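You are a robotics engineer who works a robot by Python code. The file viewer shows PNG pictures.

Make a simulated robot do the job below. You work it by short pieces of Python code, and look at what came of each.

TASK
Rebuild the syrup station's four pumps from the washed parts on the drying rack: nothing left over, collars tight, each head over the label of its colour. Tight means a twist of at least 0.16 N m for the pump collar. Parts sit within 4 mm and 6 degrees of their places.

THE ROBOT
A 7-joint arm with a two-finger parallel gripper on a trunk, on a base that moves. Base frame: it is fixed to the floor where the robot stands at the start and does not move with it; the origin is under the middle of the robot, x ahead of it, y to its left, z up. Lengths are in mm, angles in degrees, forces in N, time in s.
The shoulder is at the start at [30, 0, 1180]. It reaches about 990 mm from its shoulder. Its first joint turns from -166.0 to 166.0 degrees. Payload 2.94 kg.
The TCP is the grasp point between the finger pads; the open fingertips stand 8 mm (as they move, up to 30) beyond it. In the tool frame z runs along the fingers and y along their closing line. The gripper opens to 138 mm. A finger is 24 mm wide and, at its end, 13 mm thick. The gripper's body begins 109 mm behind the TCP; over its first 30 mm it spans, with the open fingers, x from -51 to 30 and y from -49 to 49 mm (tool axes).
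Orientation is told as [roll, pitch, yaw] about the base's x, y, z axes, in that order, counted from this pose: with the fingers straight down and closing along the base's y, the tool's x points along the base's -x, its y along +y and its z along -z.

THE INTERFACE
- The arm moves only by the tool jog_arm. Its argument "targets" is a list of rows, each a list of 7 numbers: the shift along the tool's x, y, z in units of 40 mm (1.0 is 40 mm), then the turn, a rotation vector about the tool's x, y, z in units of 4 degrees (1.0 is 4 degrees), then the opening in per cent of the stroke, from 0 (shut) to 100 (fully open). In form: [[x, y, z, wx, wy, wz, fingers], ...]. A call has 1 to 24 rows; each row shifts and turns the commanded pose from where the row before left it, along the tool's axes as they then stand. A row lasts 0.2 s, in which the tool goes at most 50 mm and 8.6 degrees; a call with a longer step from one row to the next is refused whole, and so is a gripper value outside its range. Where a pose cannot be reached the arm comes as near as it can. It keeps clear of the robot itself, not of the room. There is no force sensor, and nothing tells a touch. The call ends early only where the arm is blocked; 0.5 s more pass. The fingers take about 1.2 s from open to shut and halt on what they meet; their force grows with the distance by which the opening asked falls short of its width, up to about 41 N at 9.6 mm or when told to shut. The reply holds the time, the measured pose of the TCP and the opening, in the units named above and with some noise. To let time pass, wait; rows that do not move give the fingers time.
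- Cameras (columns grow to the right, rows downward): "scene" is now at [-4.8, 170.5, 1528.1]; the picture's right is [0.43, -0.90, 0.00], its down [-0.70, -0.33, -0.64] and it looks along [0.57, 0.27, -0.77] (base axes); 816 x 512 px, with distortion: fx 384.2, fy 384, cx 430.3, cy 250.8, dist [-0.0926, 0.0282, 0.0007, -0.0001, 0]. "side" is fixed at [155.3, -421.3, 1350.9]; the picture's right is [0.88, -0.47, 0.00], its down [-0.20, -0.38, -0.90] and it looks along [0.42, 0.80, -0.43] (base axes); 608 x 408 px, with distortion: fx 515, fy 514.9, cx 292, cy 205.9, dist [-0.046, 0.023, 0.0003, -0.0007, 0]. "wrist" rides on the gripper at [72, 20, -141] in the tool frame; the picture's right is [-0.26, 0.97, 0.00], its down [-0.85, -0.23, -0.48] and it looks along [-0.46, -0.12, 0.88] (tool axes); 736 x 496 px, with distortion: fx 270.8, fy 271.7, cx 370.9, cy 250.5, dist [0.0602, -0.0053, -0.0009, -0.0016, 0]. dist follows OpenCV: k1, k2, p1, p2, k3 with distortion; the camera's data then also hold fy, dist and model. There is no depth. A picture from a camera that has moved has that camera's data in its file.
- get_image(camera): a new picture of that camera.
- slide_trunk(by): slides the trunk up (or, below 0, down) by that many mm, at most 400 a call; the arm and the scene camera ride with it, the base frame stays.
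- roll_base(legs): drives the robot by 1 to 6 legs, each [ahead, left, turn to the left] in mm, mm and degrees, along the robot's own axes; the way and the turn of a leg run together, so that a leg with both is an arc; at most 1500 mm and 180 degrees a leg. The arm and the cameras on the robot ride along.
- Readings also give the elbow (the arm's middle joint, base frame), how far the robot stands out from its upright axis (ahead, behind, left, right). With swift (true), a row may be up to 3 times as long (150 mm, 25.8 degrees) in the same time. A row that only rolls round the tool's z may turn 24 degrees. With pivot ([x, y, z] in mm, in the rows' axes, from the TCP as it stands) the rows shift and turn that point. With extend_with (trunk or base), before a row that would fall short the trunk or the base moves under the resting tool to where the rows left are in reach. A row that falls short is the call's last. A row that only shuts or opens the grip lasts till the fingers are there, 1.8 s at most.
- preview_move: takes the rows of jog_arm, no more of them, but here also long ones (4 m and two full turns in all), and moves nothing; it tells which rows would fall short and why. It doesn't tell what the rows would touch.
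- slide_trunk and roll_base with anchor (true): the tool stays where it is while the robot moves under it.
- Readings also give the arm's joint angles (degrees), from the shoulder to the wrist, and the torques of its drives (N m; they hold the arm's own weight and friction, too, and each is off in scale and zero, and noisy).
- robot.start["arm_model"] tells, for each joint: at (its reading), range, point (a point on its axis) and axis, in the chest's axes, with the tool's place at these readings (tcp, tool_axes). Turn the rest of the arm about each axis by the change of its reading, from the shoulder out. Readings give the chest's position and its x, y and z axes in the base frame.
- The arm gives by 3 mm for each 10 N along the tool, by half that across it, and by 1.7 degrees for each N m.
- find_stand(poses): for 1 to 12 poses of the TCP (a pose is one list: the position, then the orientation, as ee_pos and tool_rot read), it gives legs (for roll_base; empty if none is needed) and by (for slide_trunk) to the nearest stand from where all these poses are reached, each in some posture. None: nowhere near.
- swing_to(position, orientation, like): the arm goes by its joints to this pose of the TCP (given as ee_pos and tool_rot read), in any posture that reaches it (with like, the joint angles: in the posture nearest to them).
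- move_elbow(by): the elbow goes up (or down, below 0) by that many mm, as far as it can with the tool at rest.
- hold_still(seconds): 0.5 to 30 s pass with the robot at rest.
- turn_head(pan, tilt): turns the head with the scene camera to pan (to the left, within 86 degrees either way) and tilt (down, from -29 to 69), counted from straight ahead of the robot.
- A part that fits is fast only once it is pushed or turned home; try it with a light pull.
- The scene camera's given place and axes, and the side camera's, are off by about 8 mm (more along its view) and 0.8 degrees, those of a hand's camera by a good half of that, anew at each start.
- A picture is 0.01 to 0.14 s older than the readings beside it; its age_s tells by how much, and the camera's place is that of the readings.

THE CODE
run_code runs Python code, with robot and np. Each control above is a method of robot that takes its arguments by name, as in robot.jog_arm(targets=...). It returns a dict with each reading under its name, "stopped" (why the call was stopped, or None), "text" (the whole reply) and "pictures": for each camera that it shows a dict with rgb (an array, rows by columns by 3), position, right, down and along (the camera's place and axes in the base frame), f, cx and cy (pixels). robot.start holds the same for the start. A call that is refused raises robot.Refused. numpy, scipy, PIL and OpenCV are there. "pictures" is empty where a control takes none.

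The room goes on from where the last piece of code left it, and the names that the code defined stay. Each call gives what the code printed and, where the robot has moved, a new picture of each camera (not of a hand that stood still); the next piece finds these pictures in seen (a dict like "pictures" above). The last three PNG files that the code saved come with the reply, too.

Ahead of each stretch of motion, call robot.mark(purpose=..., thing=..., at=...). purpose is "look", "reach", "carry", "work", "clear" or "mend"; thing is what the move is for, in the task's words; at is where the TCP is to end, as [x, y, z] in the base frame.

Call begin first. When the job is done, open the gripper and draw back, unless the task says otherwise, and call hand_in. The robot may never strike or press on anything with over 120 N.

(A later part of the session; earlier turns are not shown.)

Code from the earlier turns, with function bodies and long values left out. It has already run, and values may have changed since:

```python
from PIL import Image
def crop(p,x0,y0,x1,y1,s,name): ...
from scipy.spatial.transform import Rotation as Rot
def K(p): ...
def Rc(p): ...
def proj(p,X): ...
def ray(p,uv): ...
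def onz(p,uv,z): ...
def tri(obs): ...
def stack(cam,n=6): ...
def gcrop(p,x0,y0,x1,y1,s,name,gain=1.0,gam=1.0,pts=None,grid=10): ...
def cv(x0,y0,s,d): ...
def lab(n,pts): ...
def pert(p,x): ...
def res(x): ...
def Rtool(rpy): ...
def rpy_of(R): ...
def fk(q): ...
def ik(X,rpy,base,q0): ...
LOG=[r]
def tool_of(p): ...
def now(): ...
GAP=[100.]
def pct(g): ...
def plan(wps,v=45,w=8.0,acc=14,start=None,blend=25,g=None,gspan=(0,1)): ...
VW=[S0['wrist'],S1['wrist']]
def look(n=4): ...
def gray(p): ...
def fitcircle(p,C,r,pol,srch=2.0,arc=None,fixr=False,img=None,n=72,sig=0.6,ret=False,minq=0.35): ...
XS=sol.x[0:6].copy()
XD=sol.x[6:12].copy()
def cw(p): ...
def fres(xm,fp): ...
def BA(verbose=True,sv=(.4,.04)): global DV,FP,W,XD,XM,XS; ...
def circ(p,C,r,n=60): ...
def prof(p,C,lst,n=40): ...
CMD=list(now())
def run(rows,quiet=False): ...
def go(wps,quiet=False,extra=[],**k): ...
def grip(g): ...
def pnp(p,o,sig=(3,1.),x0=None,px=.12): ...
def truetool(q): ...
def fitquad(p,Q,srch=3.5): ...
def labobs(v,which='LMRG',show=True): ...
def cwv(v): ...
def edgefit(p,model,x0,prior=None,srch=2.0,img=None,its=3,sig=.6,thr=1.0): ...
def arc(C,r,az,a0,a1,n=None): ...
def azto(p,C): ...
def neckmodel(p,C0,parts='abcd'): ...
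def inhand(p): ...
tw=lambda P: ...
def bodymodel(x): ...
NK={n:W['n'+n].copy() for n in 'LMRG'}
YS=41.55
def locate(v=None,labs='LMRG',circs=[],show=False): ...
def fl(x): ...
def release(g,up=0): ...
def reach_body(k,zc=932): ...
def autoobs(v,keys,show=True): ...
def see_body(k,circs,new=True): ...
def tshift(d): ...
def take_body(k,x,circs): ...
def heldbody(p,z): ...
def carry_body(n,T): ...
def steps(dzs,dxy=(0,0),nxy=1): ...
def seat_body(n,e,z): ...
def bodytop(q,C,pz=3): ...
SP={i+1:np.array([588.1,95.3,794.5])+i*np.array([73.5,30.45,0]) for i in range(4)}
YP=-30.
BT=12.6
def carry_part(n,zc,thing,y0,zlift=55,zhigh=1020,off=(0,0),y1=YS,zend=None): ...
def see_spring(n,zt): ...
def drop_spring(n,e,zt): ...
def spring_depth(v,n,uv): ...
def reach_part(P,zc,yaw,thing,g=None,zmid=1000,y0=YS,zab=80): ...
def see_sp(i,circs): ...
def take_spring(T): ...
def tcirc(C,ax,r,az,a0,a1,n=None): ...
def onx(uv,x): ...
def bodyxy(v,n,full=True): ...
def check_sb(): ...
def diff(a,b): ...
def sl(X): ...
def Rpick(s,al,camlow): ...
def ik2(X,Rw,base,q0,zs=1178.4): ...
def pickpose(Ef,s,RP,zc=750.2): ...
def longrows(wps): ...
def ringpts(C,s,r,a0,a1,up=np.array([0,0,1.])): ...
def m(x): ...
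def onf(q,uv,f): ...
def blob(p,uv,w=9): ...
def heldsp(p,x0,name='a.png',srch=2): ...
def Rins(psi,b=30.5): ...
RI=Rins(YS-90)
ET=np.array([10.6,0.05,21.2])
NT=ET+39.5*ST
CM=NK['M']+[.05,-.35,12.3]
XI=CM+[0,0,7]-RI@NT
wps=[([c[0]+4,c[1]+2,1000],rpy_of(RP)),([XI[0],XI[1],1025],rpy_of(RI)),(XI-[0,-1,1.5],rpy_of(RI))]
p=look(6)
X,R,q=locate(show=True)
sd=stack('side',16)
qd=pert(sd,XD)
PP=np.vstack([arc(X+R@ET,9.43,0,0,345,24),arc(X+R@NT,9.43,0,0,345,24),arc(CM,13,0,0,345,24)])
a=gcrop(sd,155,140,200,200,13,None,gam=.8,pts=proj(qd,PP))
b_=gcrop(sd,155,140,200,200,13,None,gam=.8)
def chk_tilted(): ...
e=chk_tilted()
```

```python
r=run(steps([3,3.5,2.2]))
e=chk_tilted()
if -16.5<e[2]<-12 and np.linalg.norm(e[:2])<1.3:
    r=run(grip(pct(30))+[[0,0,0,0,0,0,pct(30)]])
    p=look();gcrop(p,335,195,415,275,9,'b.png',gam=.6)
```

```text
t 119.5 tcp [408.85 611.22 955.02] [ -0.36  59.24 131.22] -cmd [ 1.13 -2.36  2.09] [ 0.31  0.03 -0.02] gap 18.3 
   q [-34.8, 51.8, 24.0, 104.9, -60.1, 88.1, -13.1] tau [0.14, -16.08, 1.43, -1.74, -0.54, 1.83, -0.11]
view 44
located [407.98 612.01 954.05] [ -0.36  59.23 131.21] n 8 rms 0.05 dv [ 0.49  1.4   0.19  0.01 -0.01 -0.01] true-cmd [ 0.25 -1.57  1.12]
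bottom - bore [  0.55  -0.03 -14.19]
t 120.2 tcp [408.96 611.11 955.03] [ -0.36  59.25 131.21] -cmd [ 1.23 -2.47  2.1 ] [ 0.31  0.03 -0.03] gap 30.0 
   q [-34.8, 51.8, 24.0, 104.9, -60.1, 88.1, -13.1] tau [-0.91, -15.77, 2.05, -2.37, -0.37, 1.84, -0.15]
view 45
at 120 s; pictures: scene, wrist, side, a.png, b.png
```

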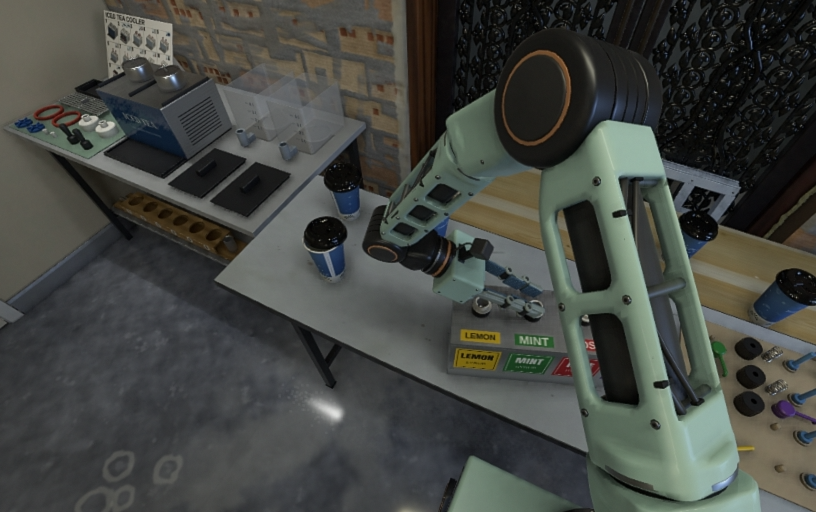

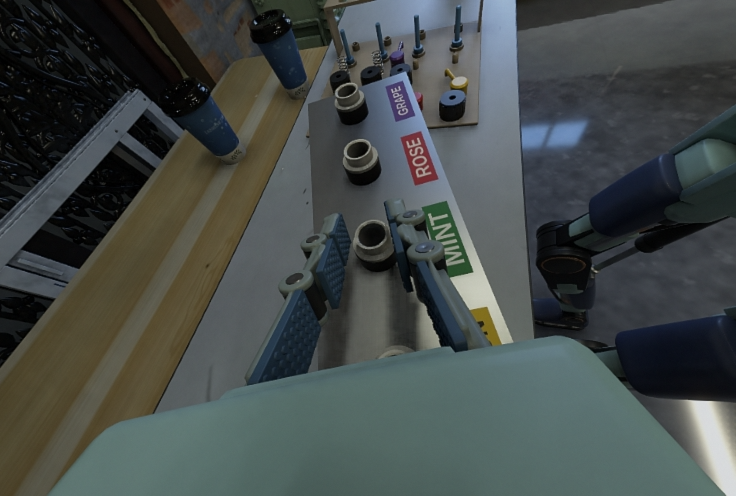

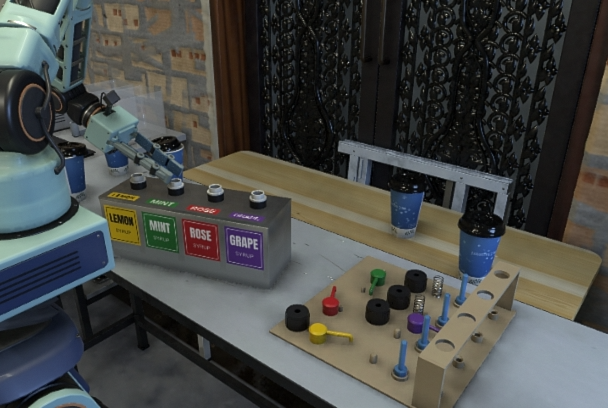

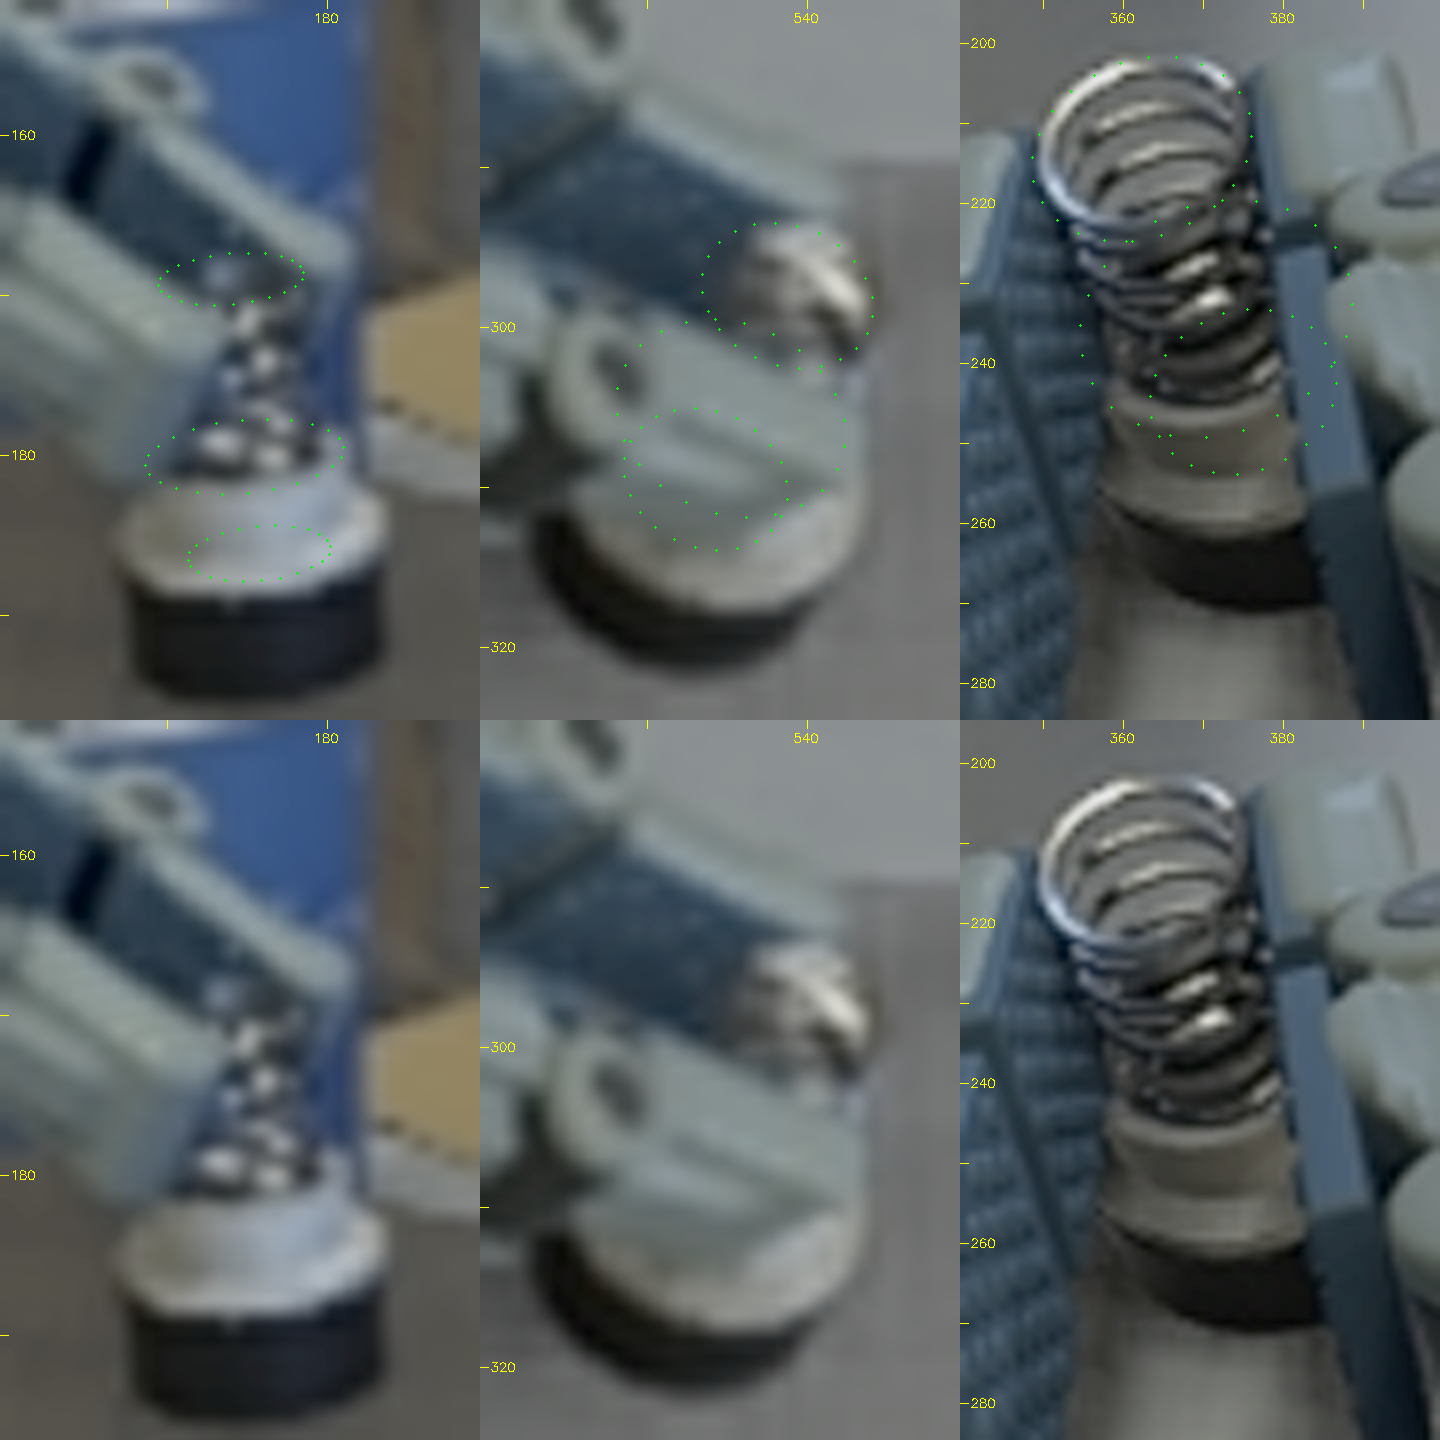

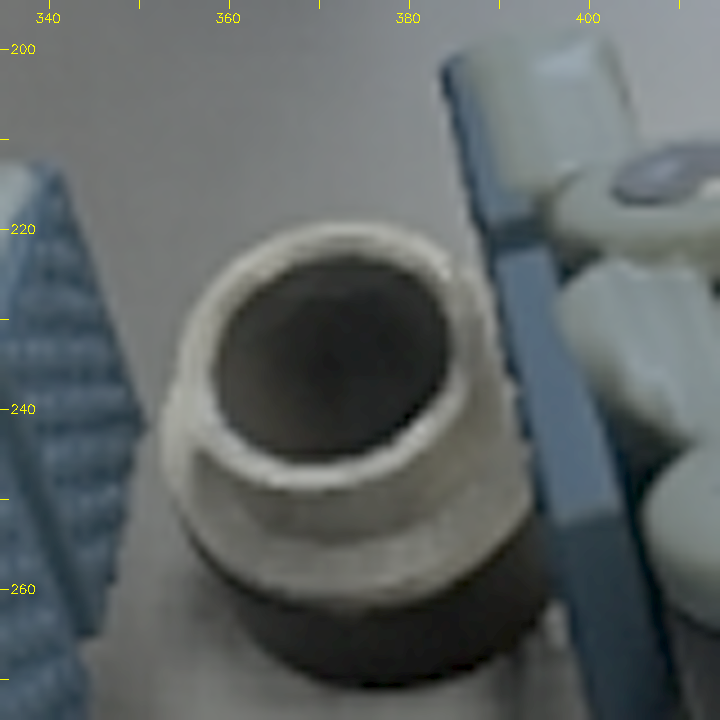

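```python
robot.mark(purpose='clear',thing='spring',at=[520,480,1030])
c=CMD[0]
r=go([(c+[0,0,45],rpy_of(RI)),([520,480,1030],YS)],v=40,w=8.4,acc=12,g=pct(36))
p=look();locate();uv=proj(cwv(len(VW)-1),NK['M']+[0,0,12])[0].astype(int);gcrop(p,uv[0]-40,uv[1]-40,uv[0]+40,uv[1]+40,7,'b.png',gam=.6)
robot.mark(purpose='reach',thing='spring',at=[735,156,815])
X0,R0_=now()
r=robot.roll_base(legs=[[-40,-230,0]]);print(r['text']);LOG.append({k:v for k,v in r.items() if k!='pictures'})
X,R=now();print(X,rpy_of(R));CMD[0]=CMD[0]+(X-X0);CMD[1]=Rot.from_euler('z',rpy_of(R)[2]-rpy_of(R0_)[2],degrees=True).as_matrix()@CMD[1]
r=go([(np.r_[SP[3][:2],900],YP),(np.r_[SP[3][:2]+[-.5,0],815],YP)],v=46,acc=8,blend=35)
T=see_sp(3,['cA','cB','cC','cD'])
```

```text
t 123.9 tcp [ 520.82  477.34 1030.38] [-0.07 -0.44 41.67] -cmd [ 0.82 -2.66  0.38] [ 0.24 -0.37  0.12] gap 34.8 
   q [16.9, 17.3, 19.5, 116.4, -7.8, 47.2, -12.8] tau [-0.11, -11.65, 0.89, -5.16, 0.08, 0.17, -0.18]
view 46
located [ 519.09  477.3  1030.74] [-0.09 -0.43 41.67] n 12 rms 0.07 dv [ 0.78 -1.19 -1.07 -0.    0.02  0.01] true-cmd [-0.91 -2.7   0.74]
t: 126.5
ee_pos: [566.0, 247.8, 1032.1]
tool_rot: [-0.1, -0.4, 40.8]
finger_gap: 34.8
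joint angles: [17.0, 17.2, 19.5, 116.4, -7.7, 47.2, -12.9]
joint torques: [-0.9, -10.96, 0.84, -5.55, -0.11, 0.35, -0.1]
elbow: [316.2, 119.2, 1515.2]
trunk travel left (down, up): [-401.0, 53.0]
robot x, y, heading: [151.6, 86.7, 21.1]
stands out: [499.0, 283.0, 283.0, 283.0]
chest position: [149.6, 86.6, 1181.4]
chest axes: [[0.933, 0.36, 0.0], [-0.36, 0.933, -0.0003], [-0.0001, 0.0003, 1.0]]
head pan, tilt: [25.3, 50.5]
[ 567.57327307  248.15401631 1031.36392799] [-0.06738622 -0.42200356 41.02408988]
t 130.2 tcp [738.69 152.98 816.36] [  0.37  -0.3  -29.86] -cmd [ 4.09 -3.22  1.36] [ 0.17 -0.44  0.14] gap 34.8 
   q [14.6, 57.1, -1.3, 85.6, 2.1, 37.0, 34.1] tau [-1.36, -18.38, 0.11, -4.81, 0.06, 0.21, -0.05]
view 47
located [736.83 153.71 816.69] [  0.37  -0.29 -29.87] n 3 rms 0.11 dv [-0.78 -1.43 -1.17 -0.01  0.   -0.01] true-cmd [ 2.23 -2.49  1.69]
spring in tool [ 2.85  1.15 22.19]
at 130 s; pictures: scene, wrist, side, b.png, a.png
```

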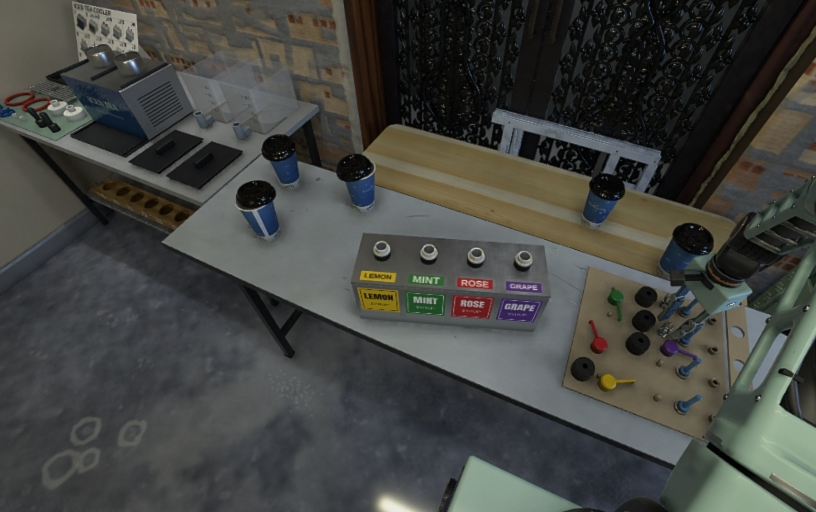

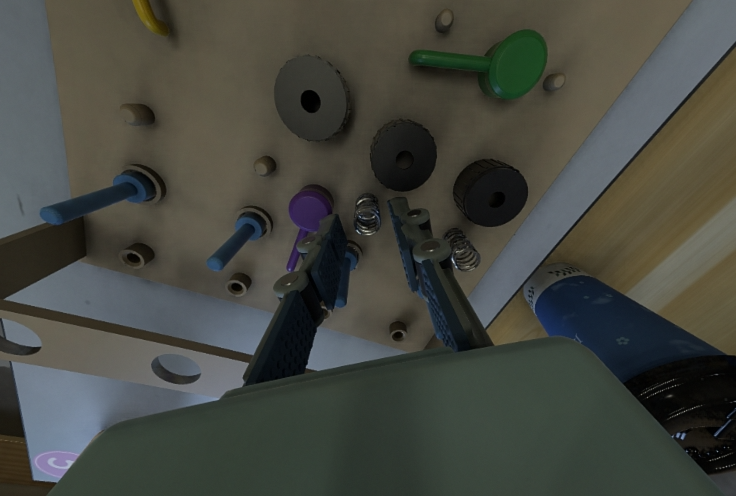

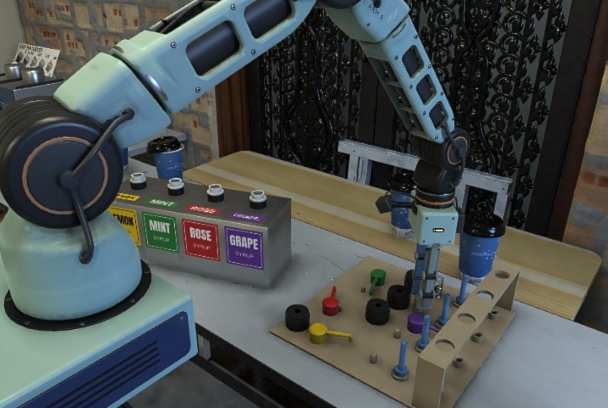

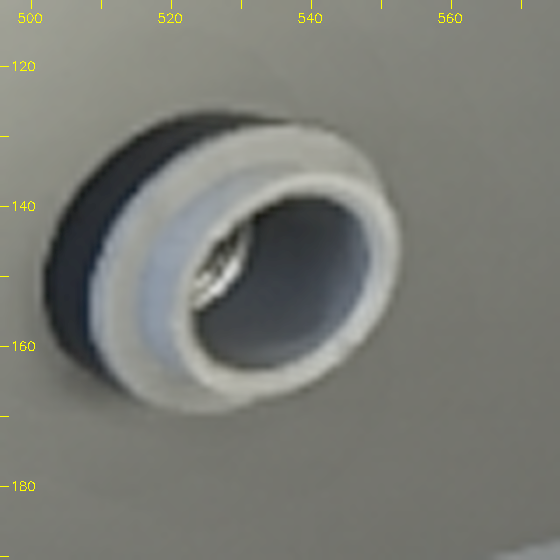

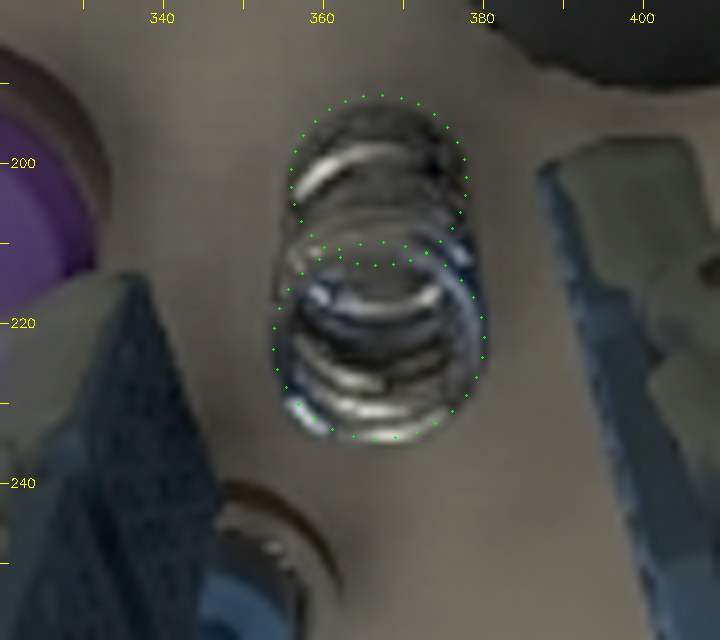

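```python
def take_spring(T,i):
    d=np.array([T[0]-.5,T[1]-.2,T[2]-18.5])
    r=go([(tshift(d),YP)],v=4,acc=3,g=pct(25),extra=grip(pct(16.8)))
    p=look(); X,R,q=locate(labs='',circs=['cB','cC','cD']); T=R.T@(SP[i]-X); print('in tool',T.round(2)); qh=inhand(p)
    gcrop(p,325,175,405,255,8,'b.png',gam=.7,pts=np.vstack([circ(qh,[T[0]-.5,0,T[2]],9.3,30),circ(qh,[T[0]-.5,0,T[2]+41],9.3,30)]))
    return T,r['finger_gap']
T,g=take_spring(T,3)
```

```text
t 131.4 tcp [735.47 155.68 813.01] [  0.3   -0.16 -29.89] -cmd [ 2.43 -2.52  1.69] [ 0.18 -0.29  0.11] gap 19.6 
   q [14.3, 57.5, -1.3, 85.8, 2.1, 36.5, 34.3] tau [-0.67, -19.3, 0.13, -4.47, 0.0, 0.23, -0.15]
view 48
located [735.3  156.23 812.16] [  0.3   -0.16 -29.9 ] n 3 rms 0.17 dv [ 0.26 -0.85  0.5  -0.   -0.   -0.01] true-cmd [ 2.26 -1.97  0.84]
in tool [ 0.21 -0.22 17.65]
at 131 s; pictures: scene, wrist, side, b.png
```

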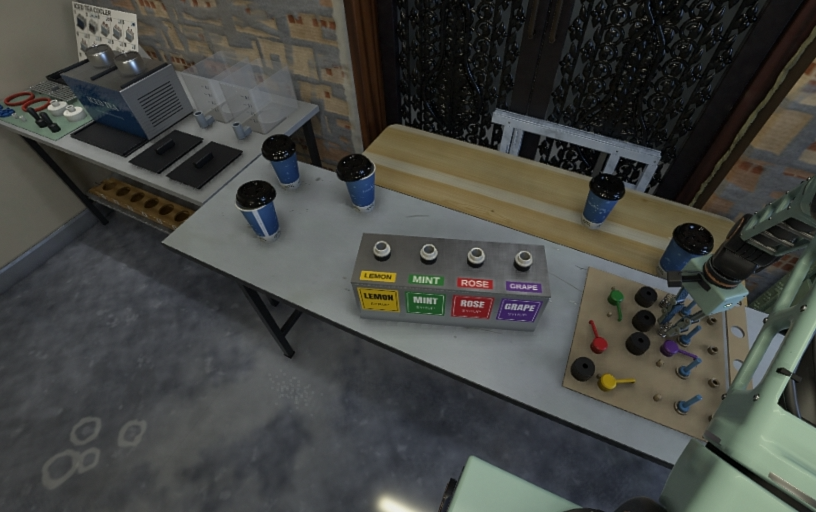

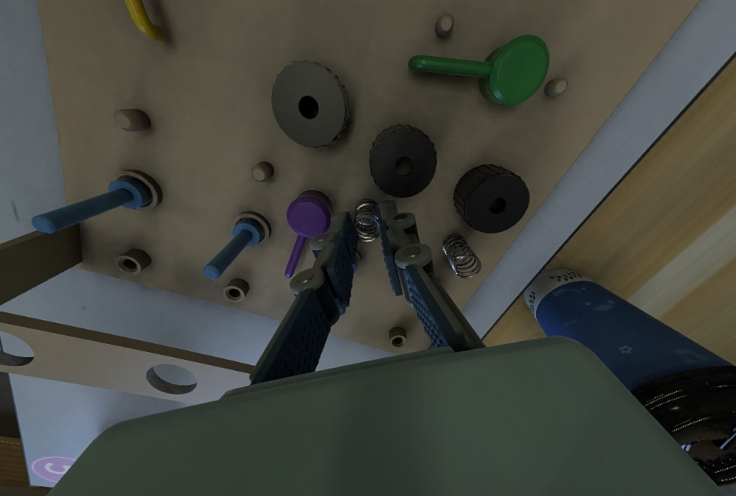

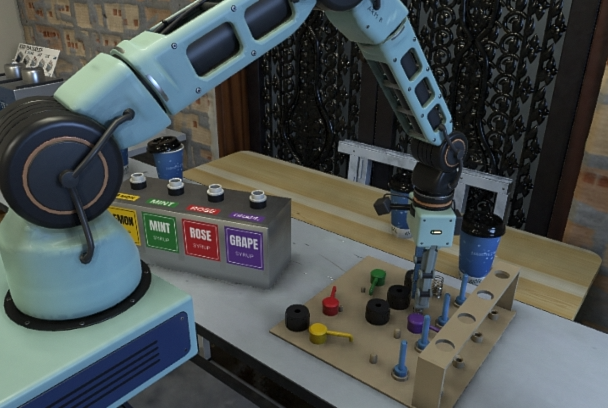

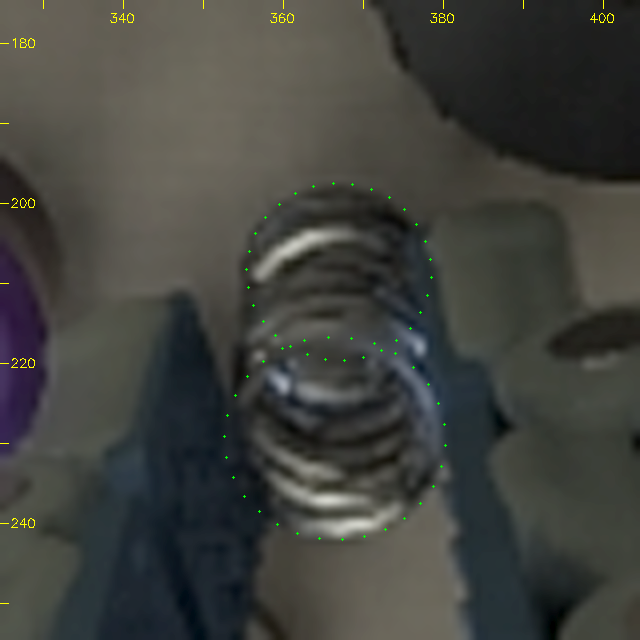

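```python
CMD[0]=CMD[0]+[1,-2,0]
zt=T[2]
r=carry_part('R',927.3+6+zt+41-2,'spring into the rose pump',YP,off=(-.3,0))
e=see_spring('R',zt)
```

```text
t 135.4 tcp [485.25 523.87 989.35] [ 0.04 -0.52 41.57] -cmd [-1.28  0.37 -0.61] [ 0.38 -0.36  0.02] gap 19.6 
   q [-19.8, 35.6, 18.4, 95.4, -13.8, 50.9, 23.3] tau [-0.77, -15.9, 1.9, -5.85, -0.01, 0.14, -0.09]
view 49
located [484.69 523.29 988.8 ] [ 0.01 -0.51 41.54] n 16 rms 0.1 dv [-0.15 -0.93  0.11  0.    0.04 -0.01] true-cmd [-1.84 -0.21 -1.15]
spring bottom - body top [-1.37  0.55  1.85]
at 135 s; pictures: scene, wrist, side, a.png
```

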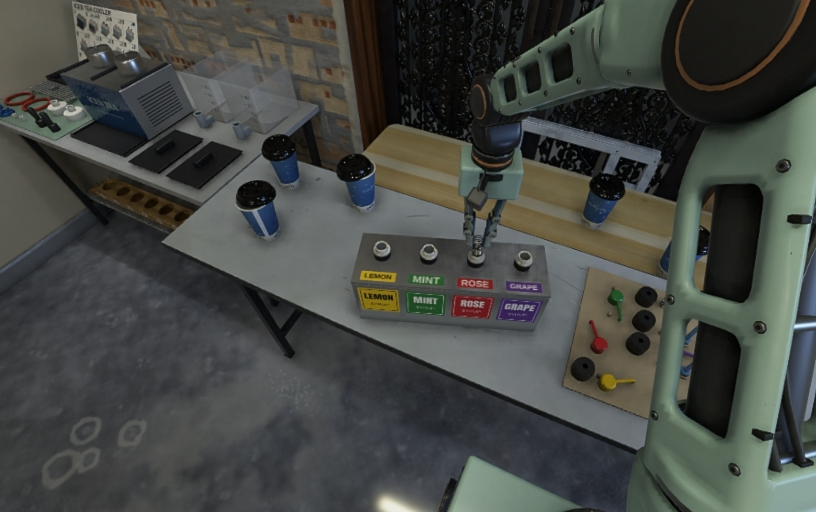

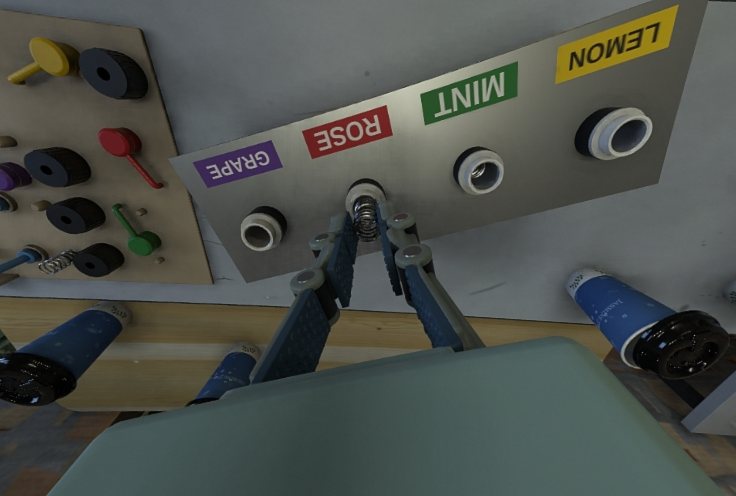

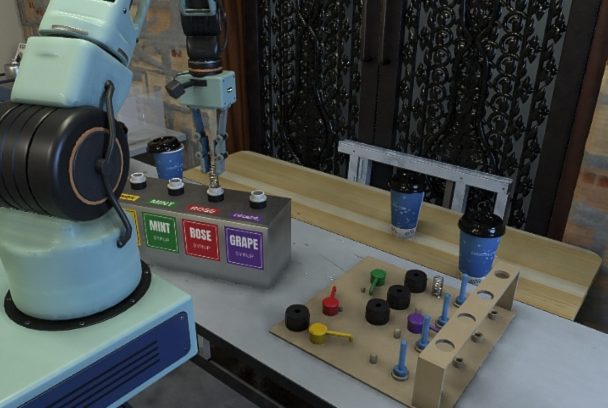

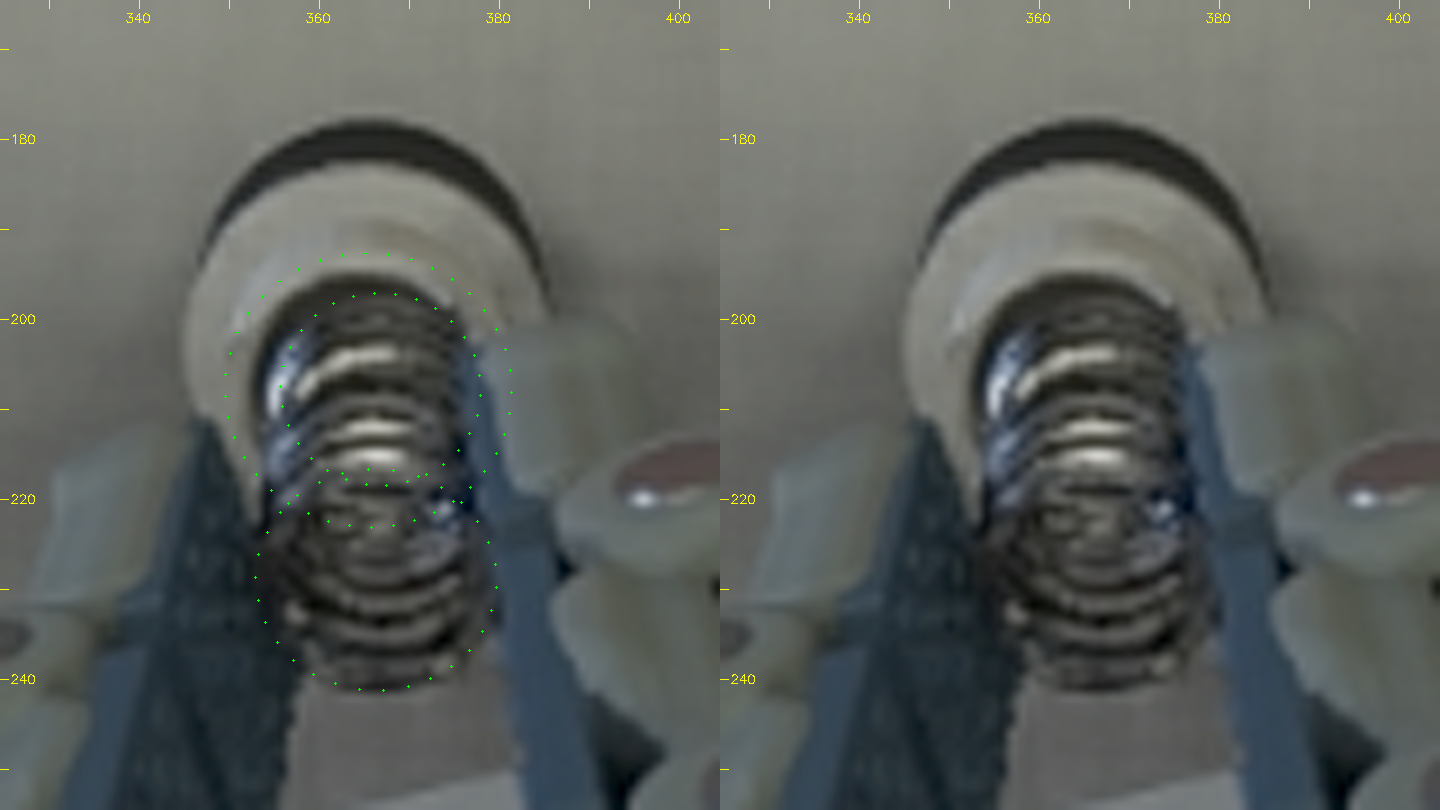

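```python
def drop_spring(n,e,zt,k=.7):
    tot=e[2]+(zt+42-30)-2.0
    r=run(steps([0,.7,2,3.3,5,7]+[(tot-18)*.6,(tot-18)*.4],-e[:2]*k))
    p=look(); X,R,q=locate(); qh=inhand(p); h=X+R@[0,0,30]-NK[n]-[0,0,BT]; print('tips - body top',h.round(2))
    A=gray(VW[-2])[215:245,353:380];B=gray(p)[215:245,353:380]
    return gcrop(p,325,175,405,255,8,None,gam=.7,pts=circ(qh,[0,0,zt],9.3,30)),h
a,h=drop_spring('R',np.array([-.9,.45,e[2]]),zt)
Image.fromarray(a).save('a.png')
```

```text
t 137.3 tcp [487.24 521.35 960.47] [ 0.15 -0.56 41.58] -cmd [ 0.09 -1.83  0.02] [ 0.49 -0.32  0.03] gap 19.6 
   q [-20.1, 38.2, 17.5, 96.3, -14.7, 47.3, 23.6] tau [-0.05, -16.07, 1.72, -5.53, -0.13, 0.18, -0.17]
view 50
located [487.03 521.64 959.85] [ 0.13 -0.56 41.54] n 12 rms 0.06 dv [ 0.47 -0.36  0.51  0.    0.04 -0.02] true-cmd [-0.12 -1.54 -0.6 ]
tips - body top [ 0.76 -1.22  2.55]
at 137 s; pictures: scene, wrist, side, a.png
```

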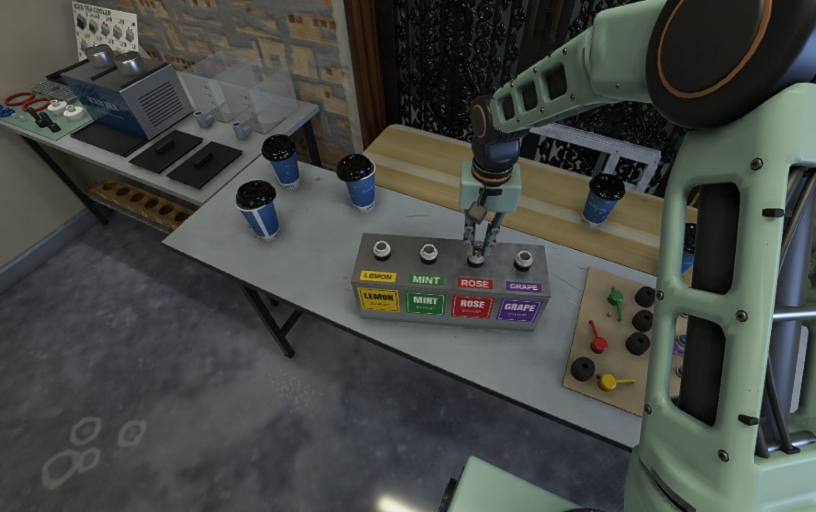

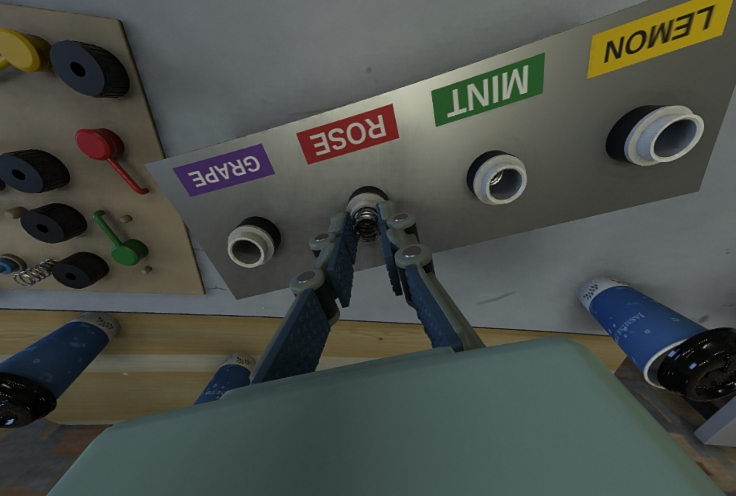

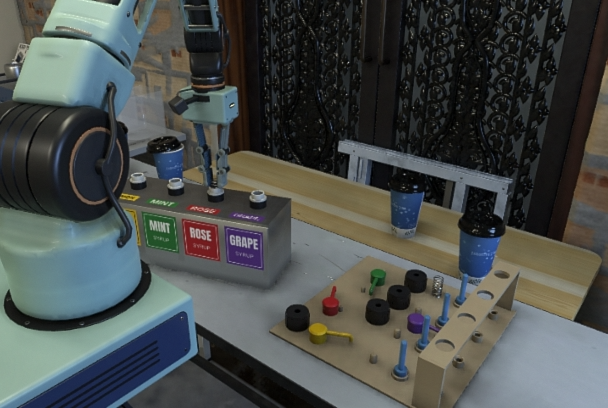

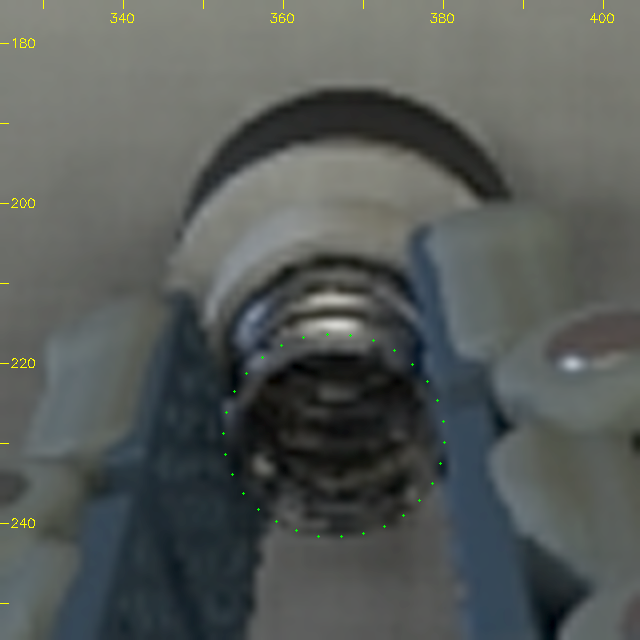

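```python
robot.mark(purpose='clear',thing='spring',at=[487,522,960])
r=run(grip(pct(34)),quiet=True)
p=look();gcrop(p,325,175,405,255,7,'b.png',gam=.6)
reach_part(SP[4]+[-1,0,0],812.5,YP,'spring')
T=see_sp(4,['cB','cC','cD'])
```

```text
view 51
t 142.1 tcp [808.48 187.02 812.7 ] [  0.31  -0.24 -29.98] -cmd [0.88 0.37 0.2 ] [ 0.15 -0.36  0.02] gap 34.0 
   q [12.4, 67.5, -1.2, 62.7, 1.7, 49.4, 37.2] tau [-0.8, -21.28, 0.03, -5.53, 0.02, 0.13, -0.14]
view 52
located [808.33 187.55 813.54] [  0.31  -0.23 -30.01] n 3 rms 0.1 dv [ 0.33  0.   -0.96 -0.01  0.02 -0.02] true-cmd [0.73 0.9  1.04]
spring in tool [-0.6  -0.74 19.04]
at 142 s; pictures: scene, wrist, side, b.png, a.png
```

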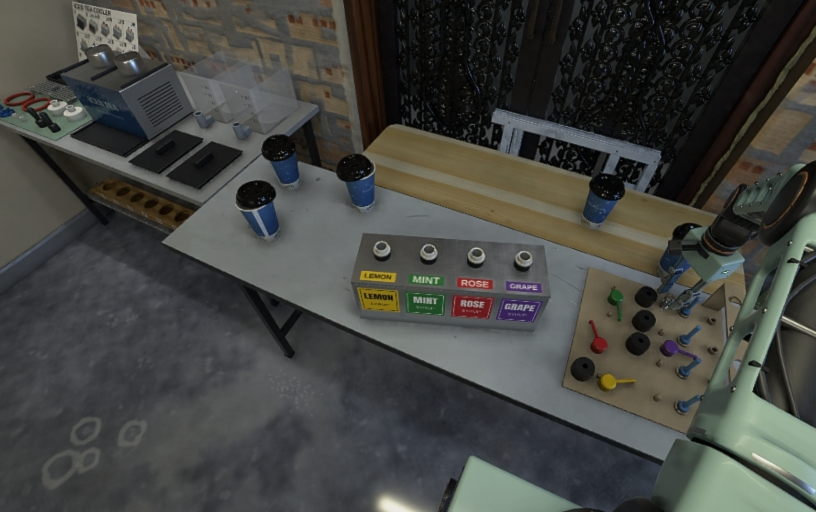

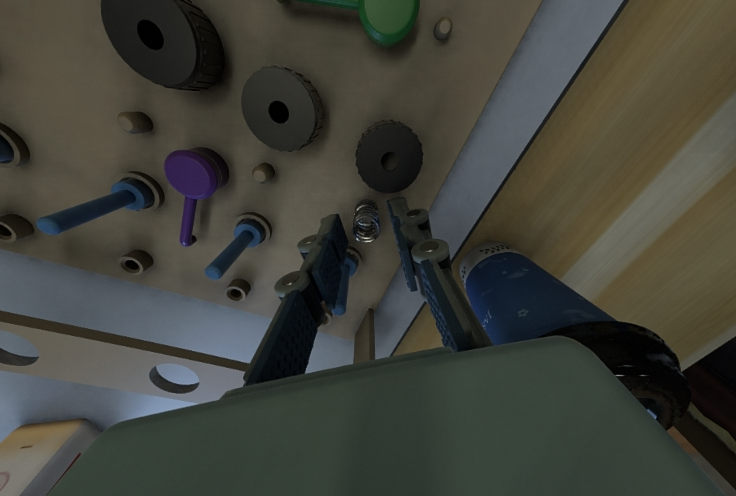

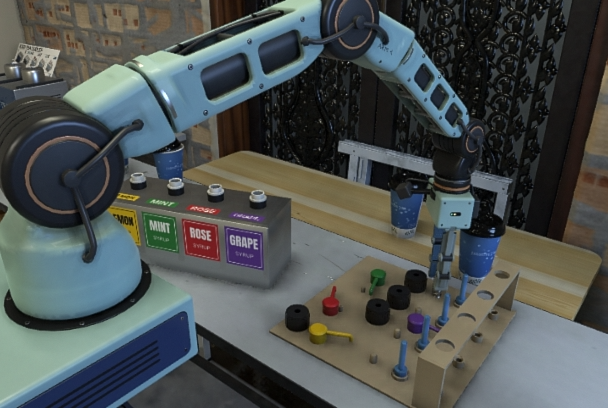

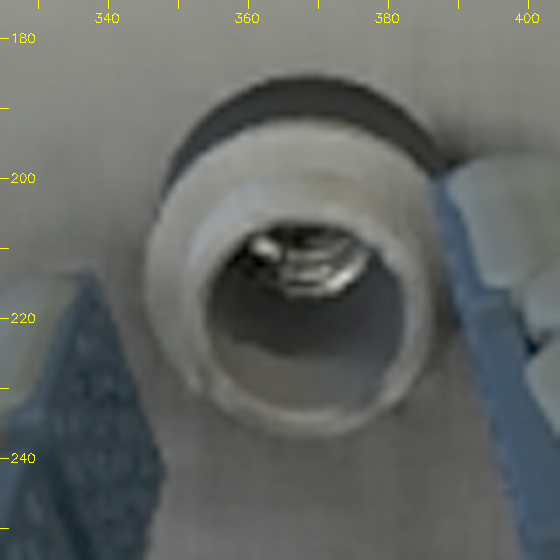

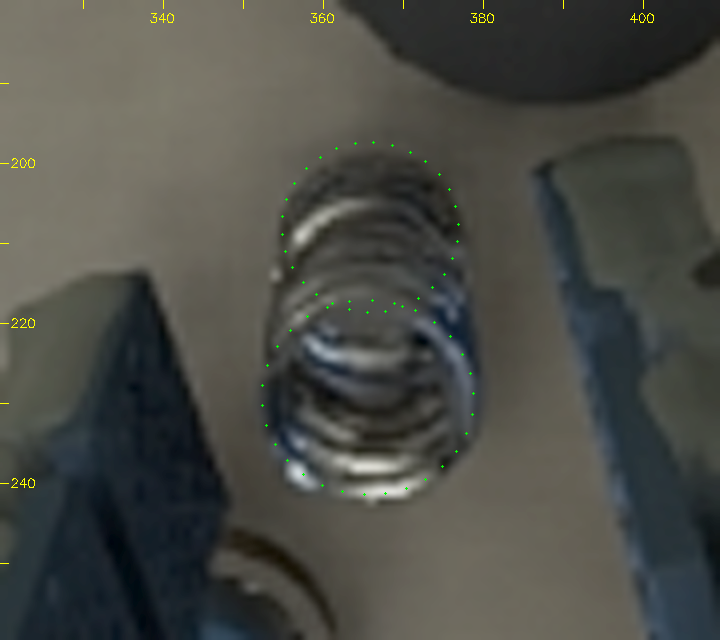

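```python
r=run(grip(pct(25))+grip(pct(16.8)))
zt=T[2]
p=look();qh=inhand(p);gcrop(p,325,175,405,255,7,'b.png',gam=.7,pts=np.vstack([circ(qh,[-1.1,0,zt],9.3,30),circ(qh,[-1.1,0,zt+41],9.3,30)]))
if 17.8<r['finger_gap']<21:
    r=carry_part('G',927.3+6+zt+41,'spring into the grape pump',YP,off=(-1.1,0))
    e=see_spring('G',zt)
```

```text
t 143.0 tcp [808.52 186.92 812.52] [  0.32  -0.26 -29.97] -cmd [0.92 0.27 0.02] [ 0.14 -0.38  0.03] gap 19.8 
   q [12.4, 67.5, -1.2, 62.8, 1.7, 49.4, 37.2] tau [-0.59, -21.75, 0.24, -5.76, 0.02, 0.23, -0.13]
view 53
t 146.9 tcp [547.89 452.66 995.47] [ 0.26 -0.51 41.57] -cmd [-1.59  1.39  2.13] [ 0.53 -0.21  0.02] gap 19.8 
   q [-9.3, 33.3, 17.7, 98.0, -12.4, 50.3, 11.7] tau [-0.62, -15.15, 1.82, -5.21, 0.06, 0.14, -0.08]
view 54
located [548.02 451.88 994.85] [ 0.22 -0.51 41.63] n 12 rms 0.13 dv [-0.73 -0.5   0.43  0.    0.01  0.07] true-cmd [-1.45  0.61  1.52]
spring bottom - body top [-1.73  1.01  6.52]
at 147 s; pictures: scene, wrist, side, b.png, a.png
```

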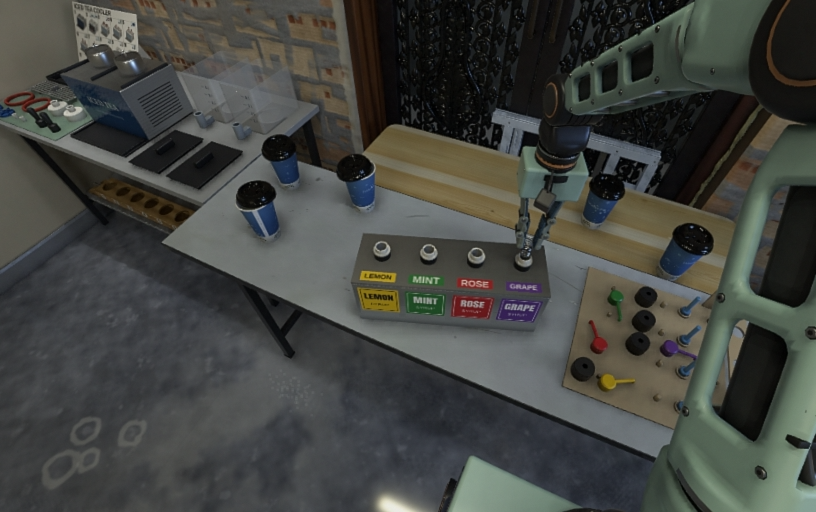

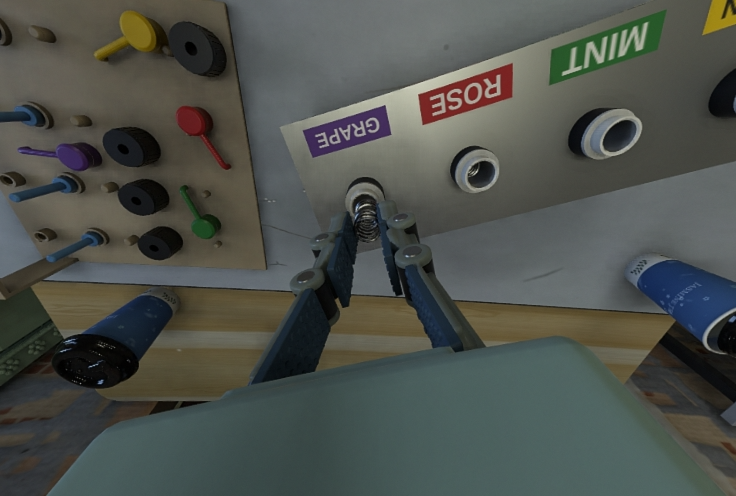

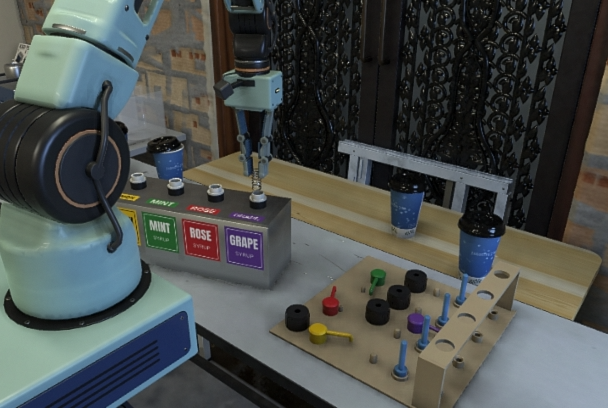

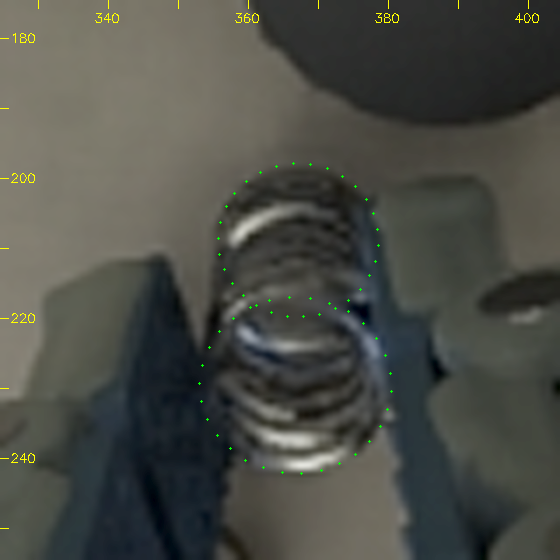

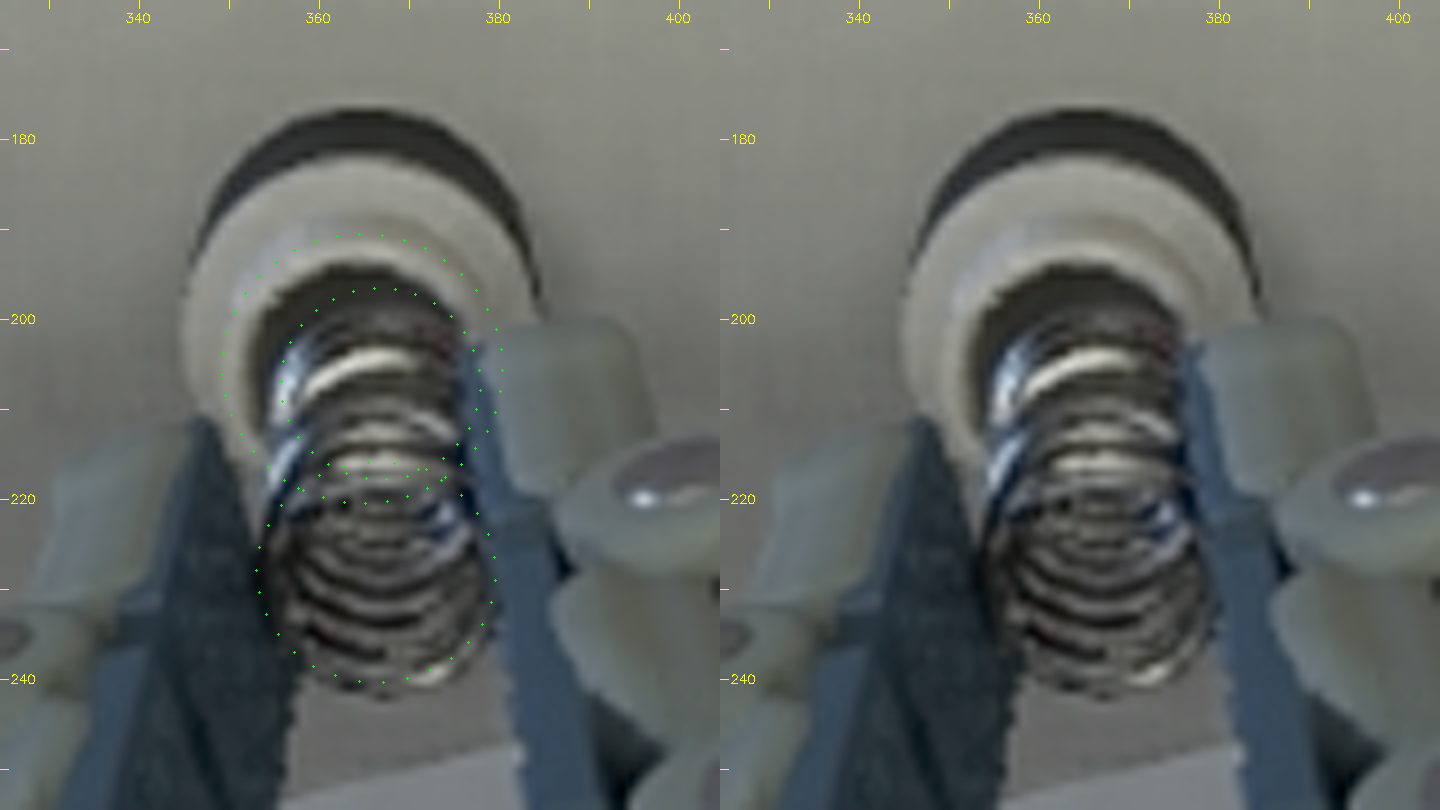

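```python
def fine(n,B,e,zgoal=2.2,k=.55):
    dz=e[2]-zgoal
    run(steps([dz*.4,dz*.4,dz*.2],-e[:2]*k,2))
    p=look(); X,R,q=locate(); e=X+R@B-NK[n]-[0,0,BT]; print('fine',e.round(2)); return e
B=np.array([-1.1,-.2,zt+42])
e=fine('G',B,np.array([-.8,1.6,e[2]]))
if np.linalg.norm(e[:2])<1.3:
    a,h=drop_spring('G',e,zt,.4);Image.fromarray(a).save('a.png')
```

```text
t 147.9 tcp [549.38 451.06 988.45] [ 0.16 -0.31 41.59] -cmd [-0.54  0.67 -0.57] [ 0.33 -0.13  0.04] gap 19.8 
   q [-9.2, 33.7, 17.6, 98.4, -12.5, 49.5, 11.7] tau [-0.91, -15.97, 1.57, -5.09, -0.04, 0.17, -0.08]
view 55
located [548.53 450.14 989.49] [ 0.16 -0.31 41.58] n 12 rms 0.11 dv [-0.45 -0.51 -1.48 -0.    0.   -0.01] true-cmd [-1.38 -0.25  0.48]
fine [-0.38 -0.33  1.16]
t 149.9 tcp [549.82 449.11 960.15] [ 0.24 -0.42 41.6 ] -cmd [-0.25 -1.42  1.33] [ 0.46 -0.15  0.05] gap 19.8 
   q [-9.0, 36.6, 17.7, 99.3, -14.4, 46.1, 13.0] tau [-0.3, -15.57, 2.12, -5.51, -0.12, 0.33, -0.04]
view 56
located [549.15 449.27 960.26] [ 0.23 -0.41 41.58] n 8 rms 0.06 dv [ 0.49 -0.4  -0.35 -0.    0.02 -0.01] true-cmd [-0.91 -1.26  1.45]
tips - body top [-0.77 -1.9   2.96]
at 150 s; pictures: scene, wrist, side, a.png
```

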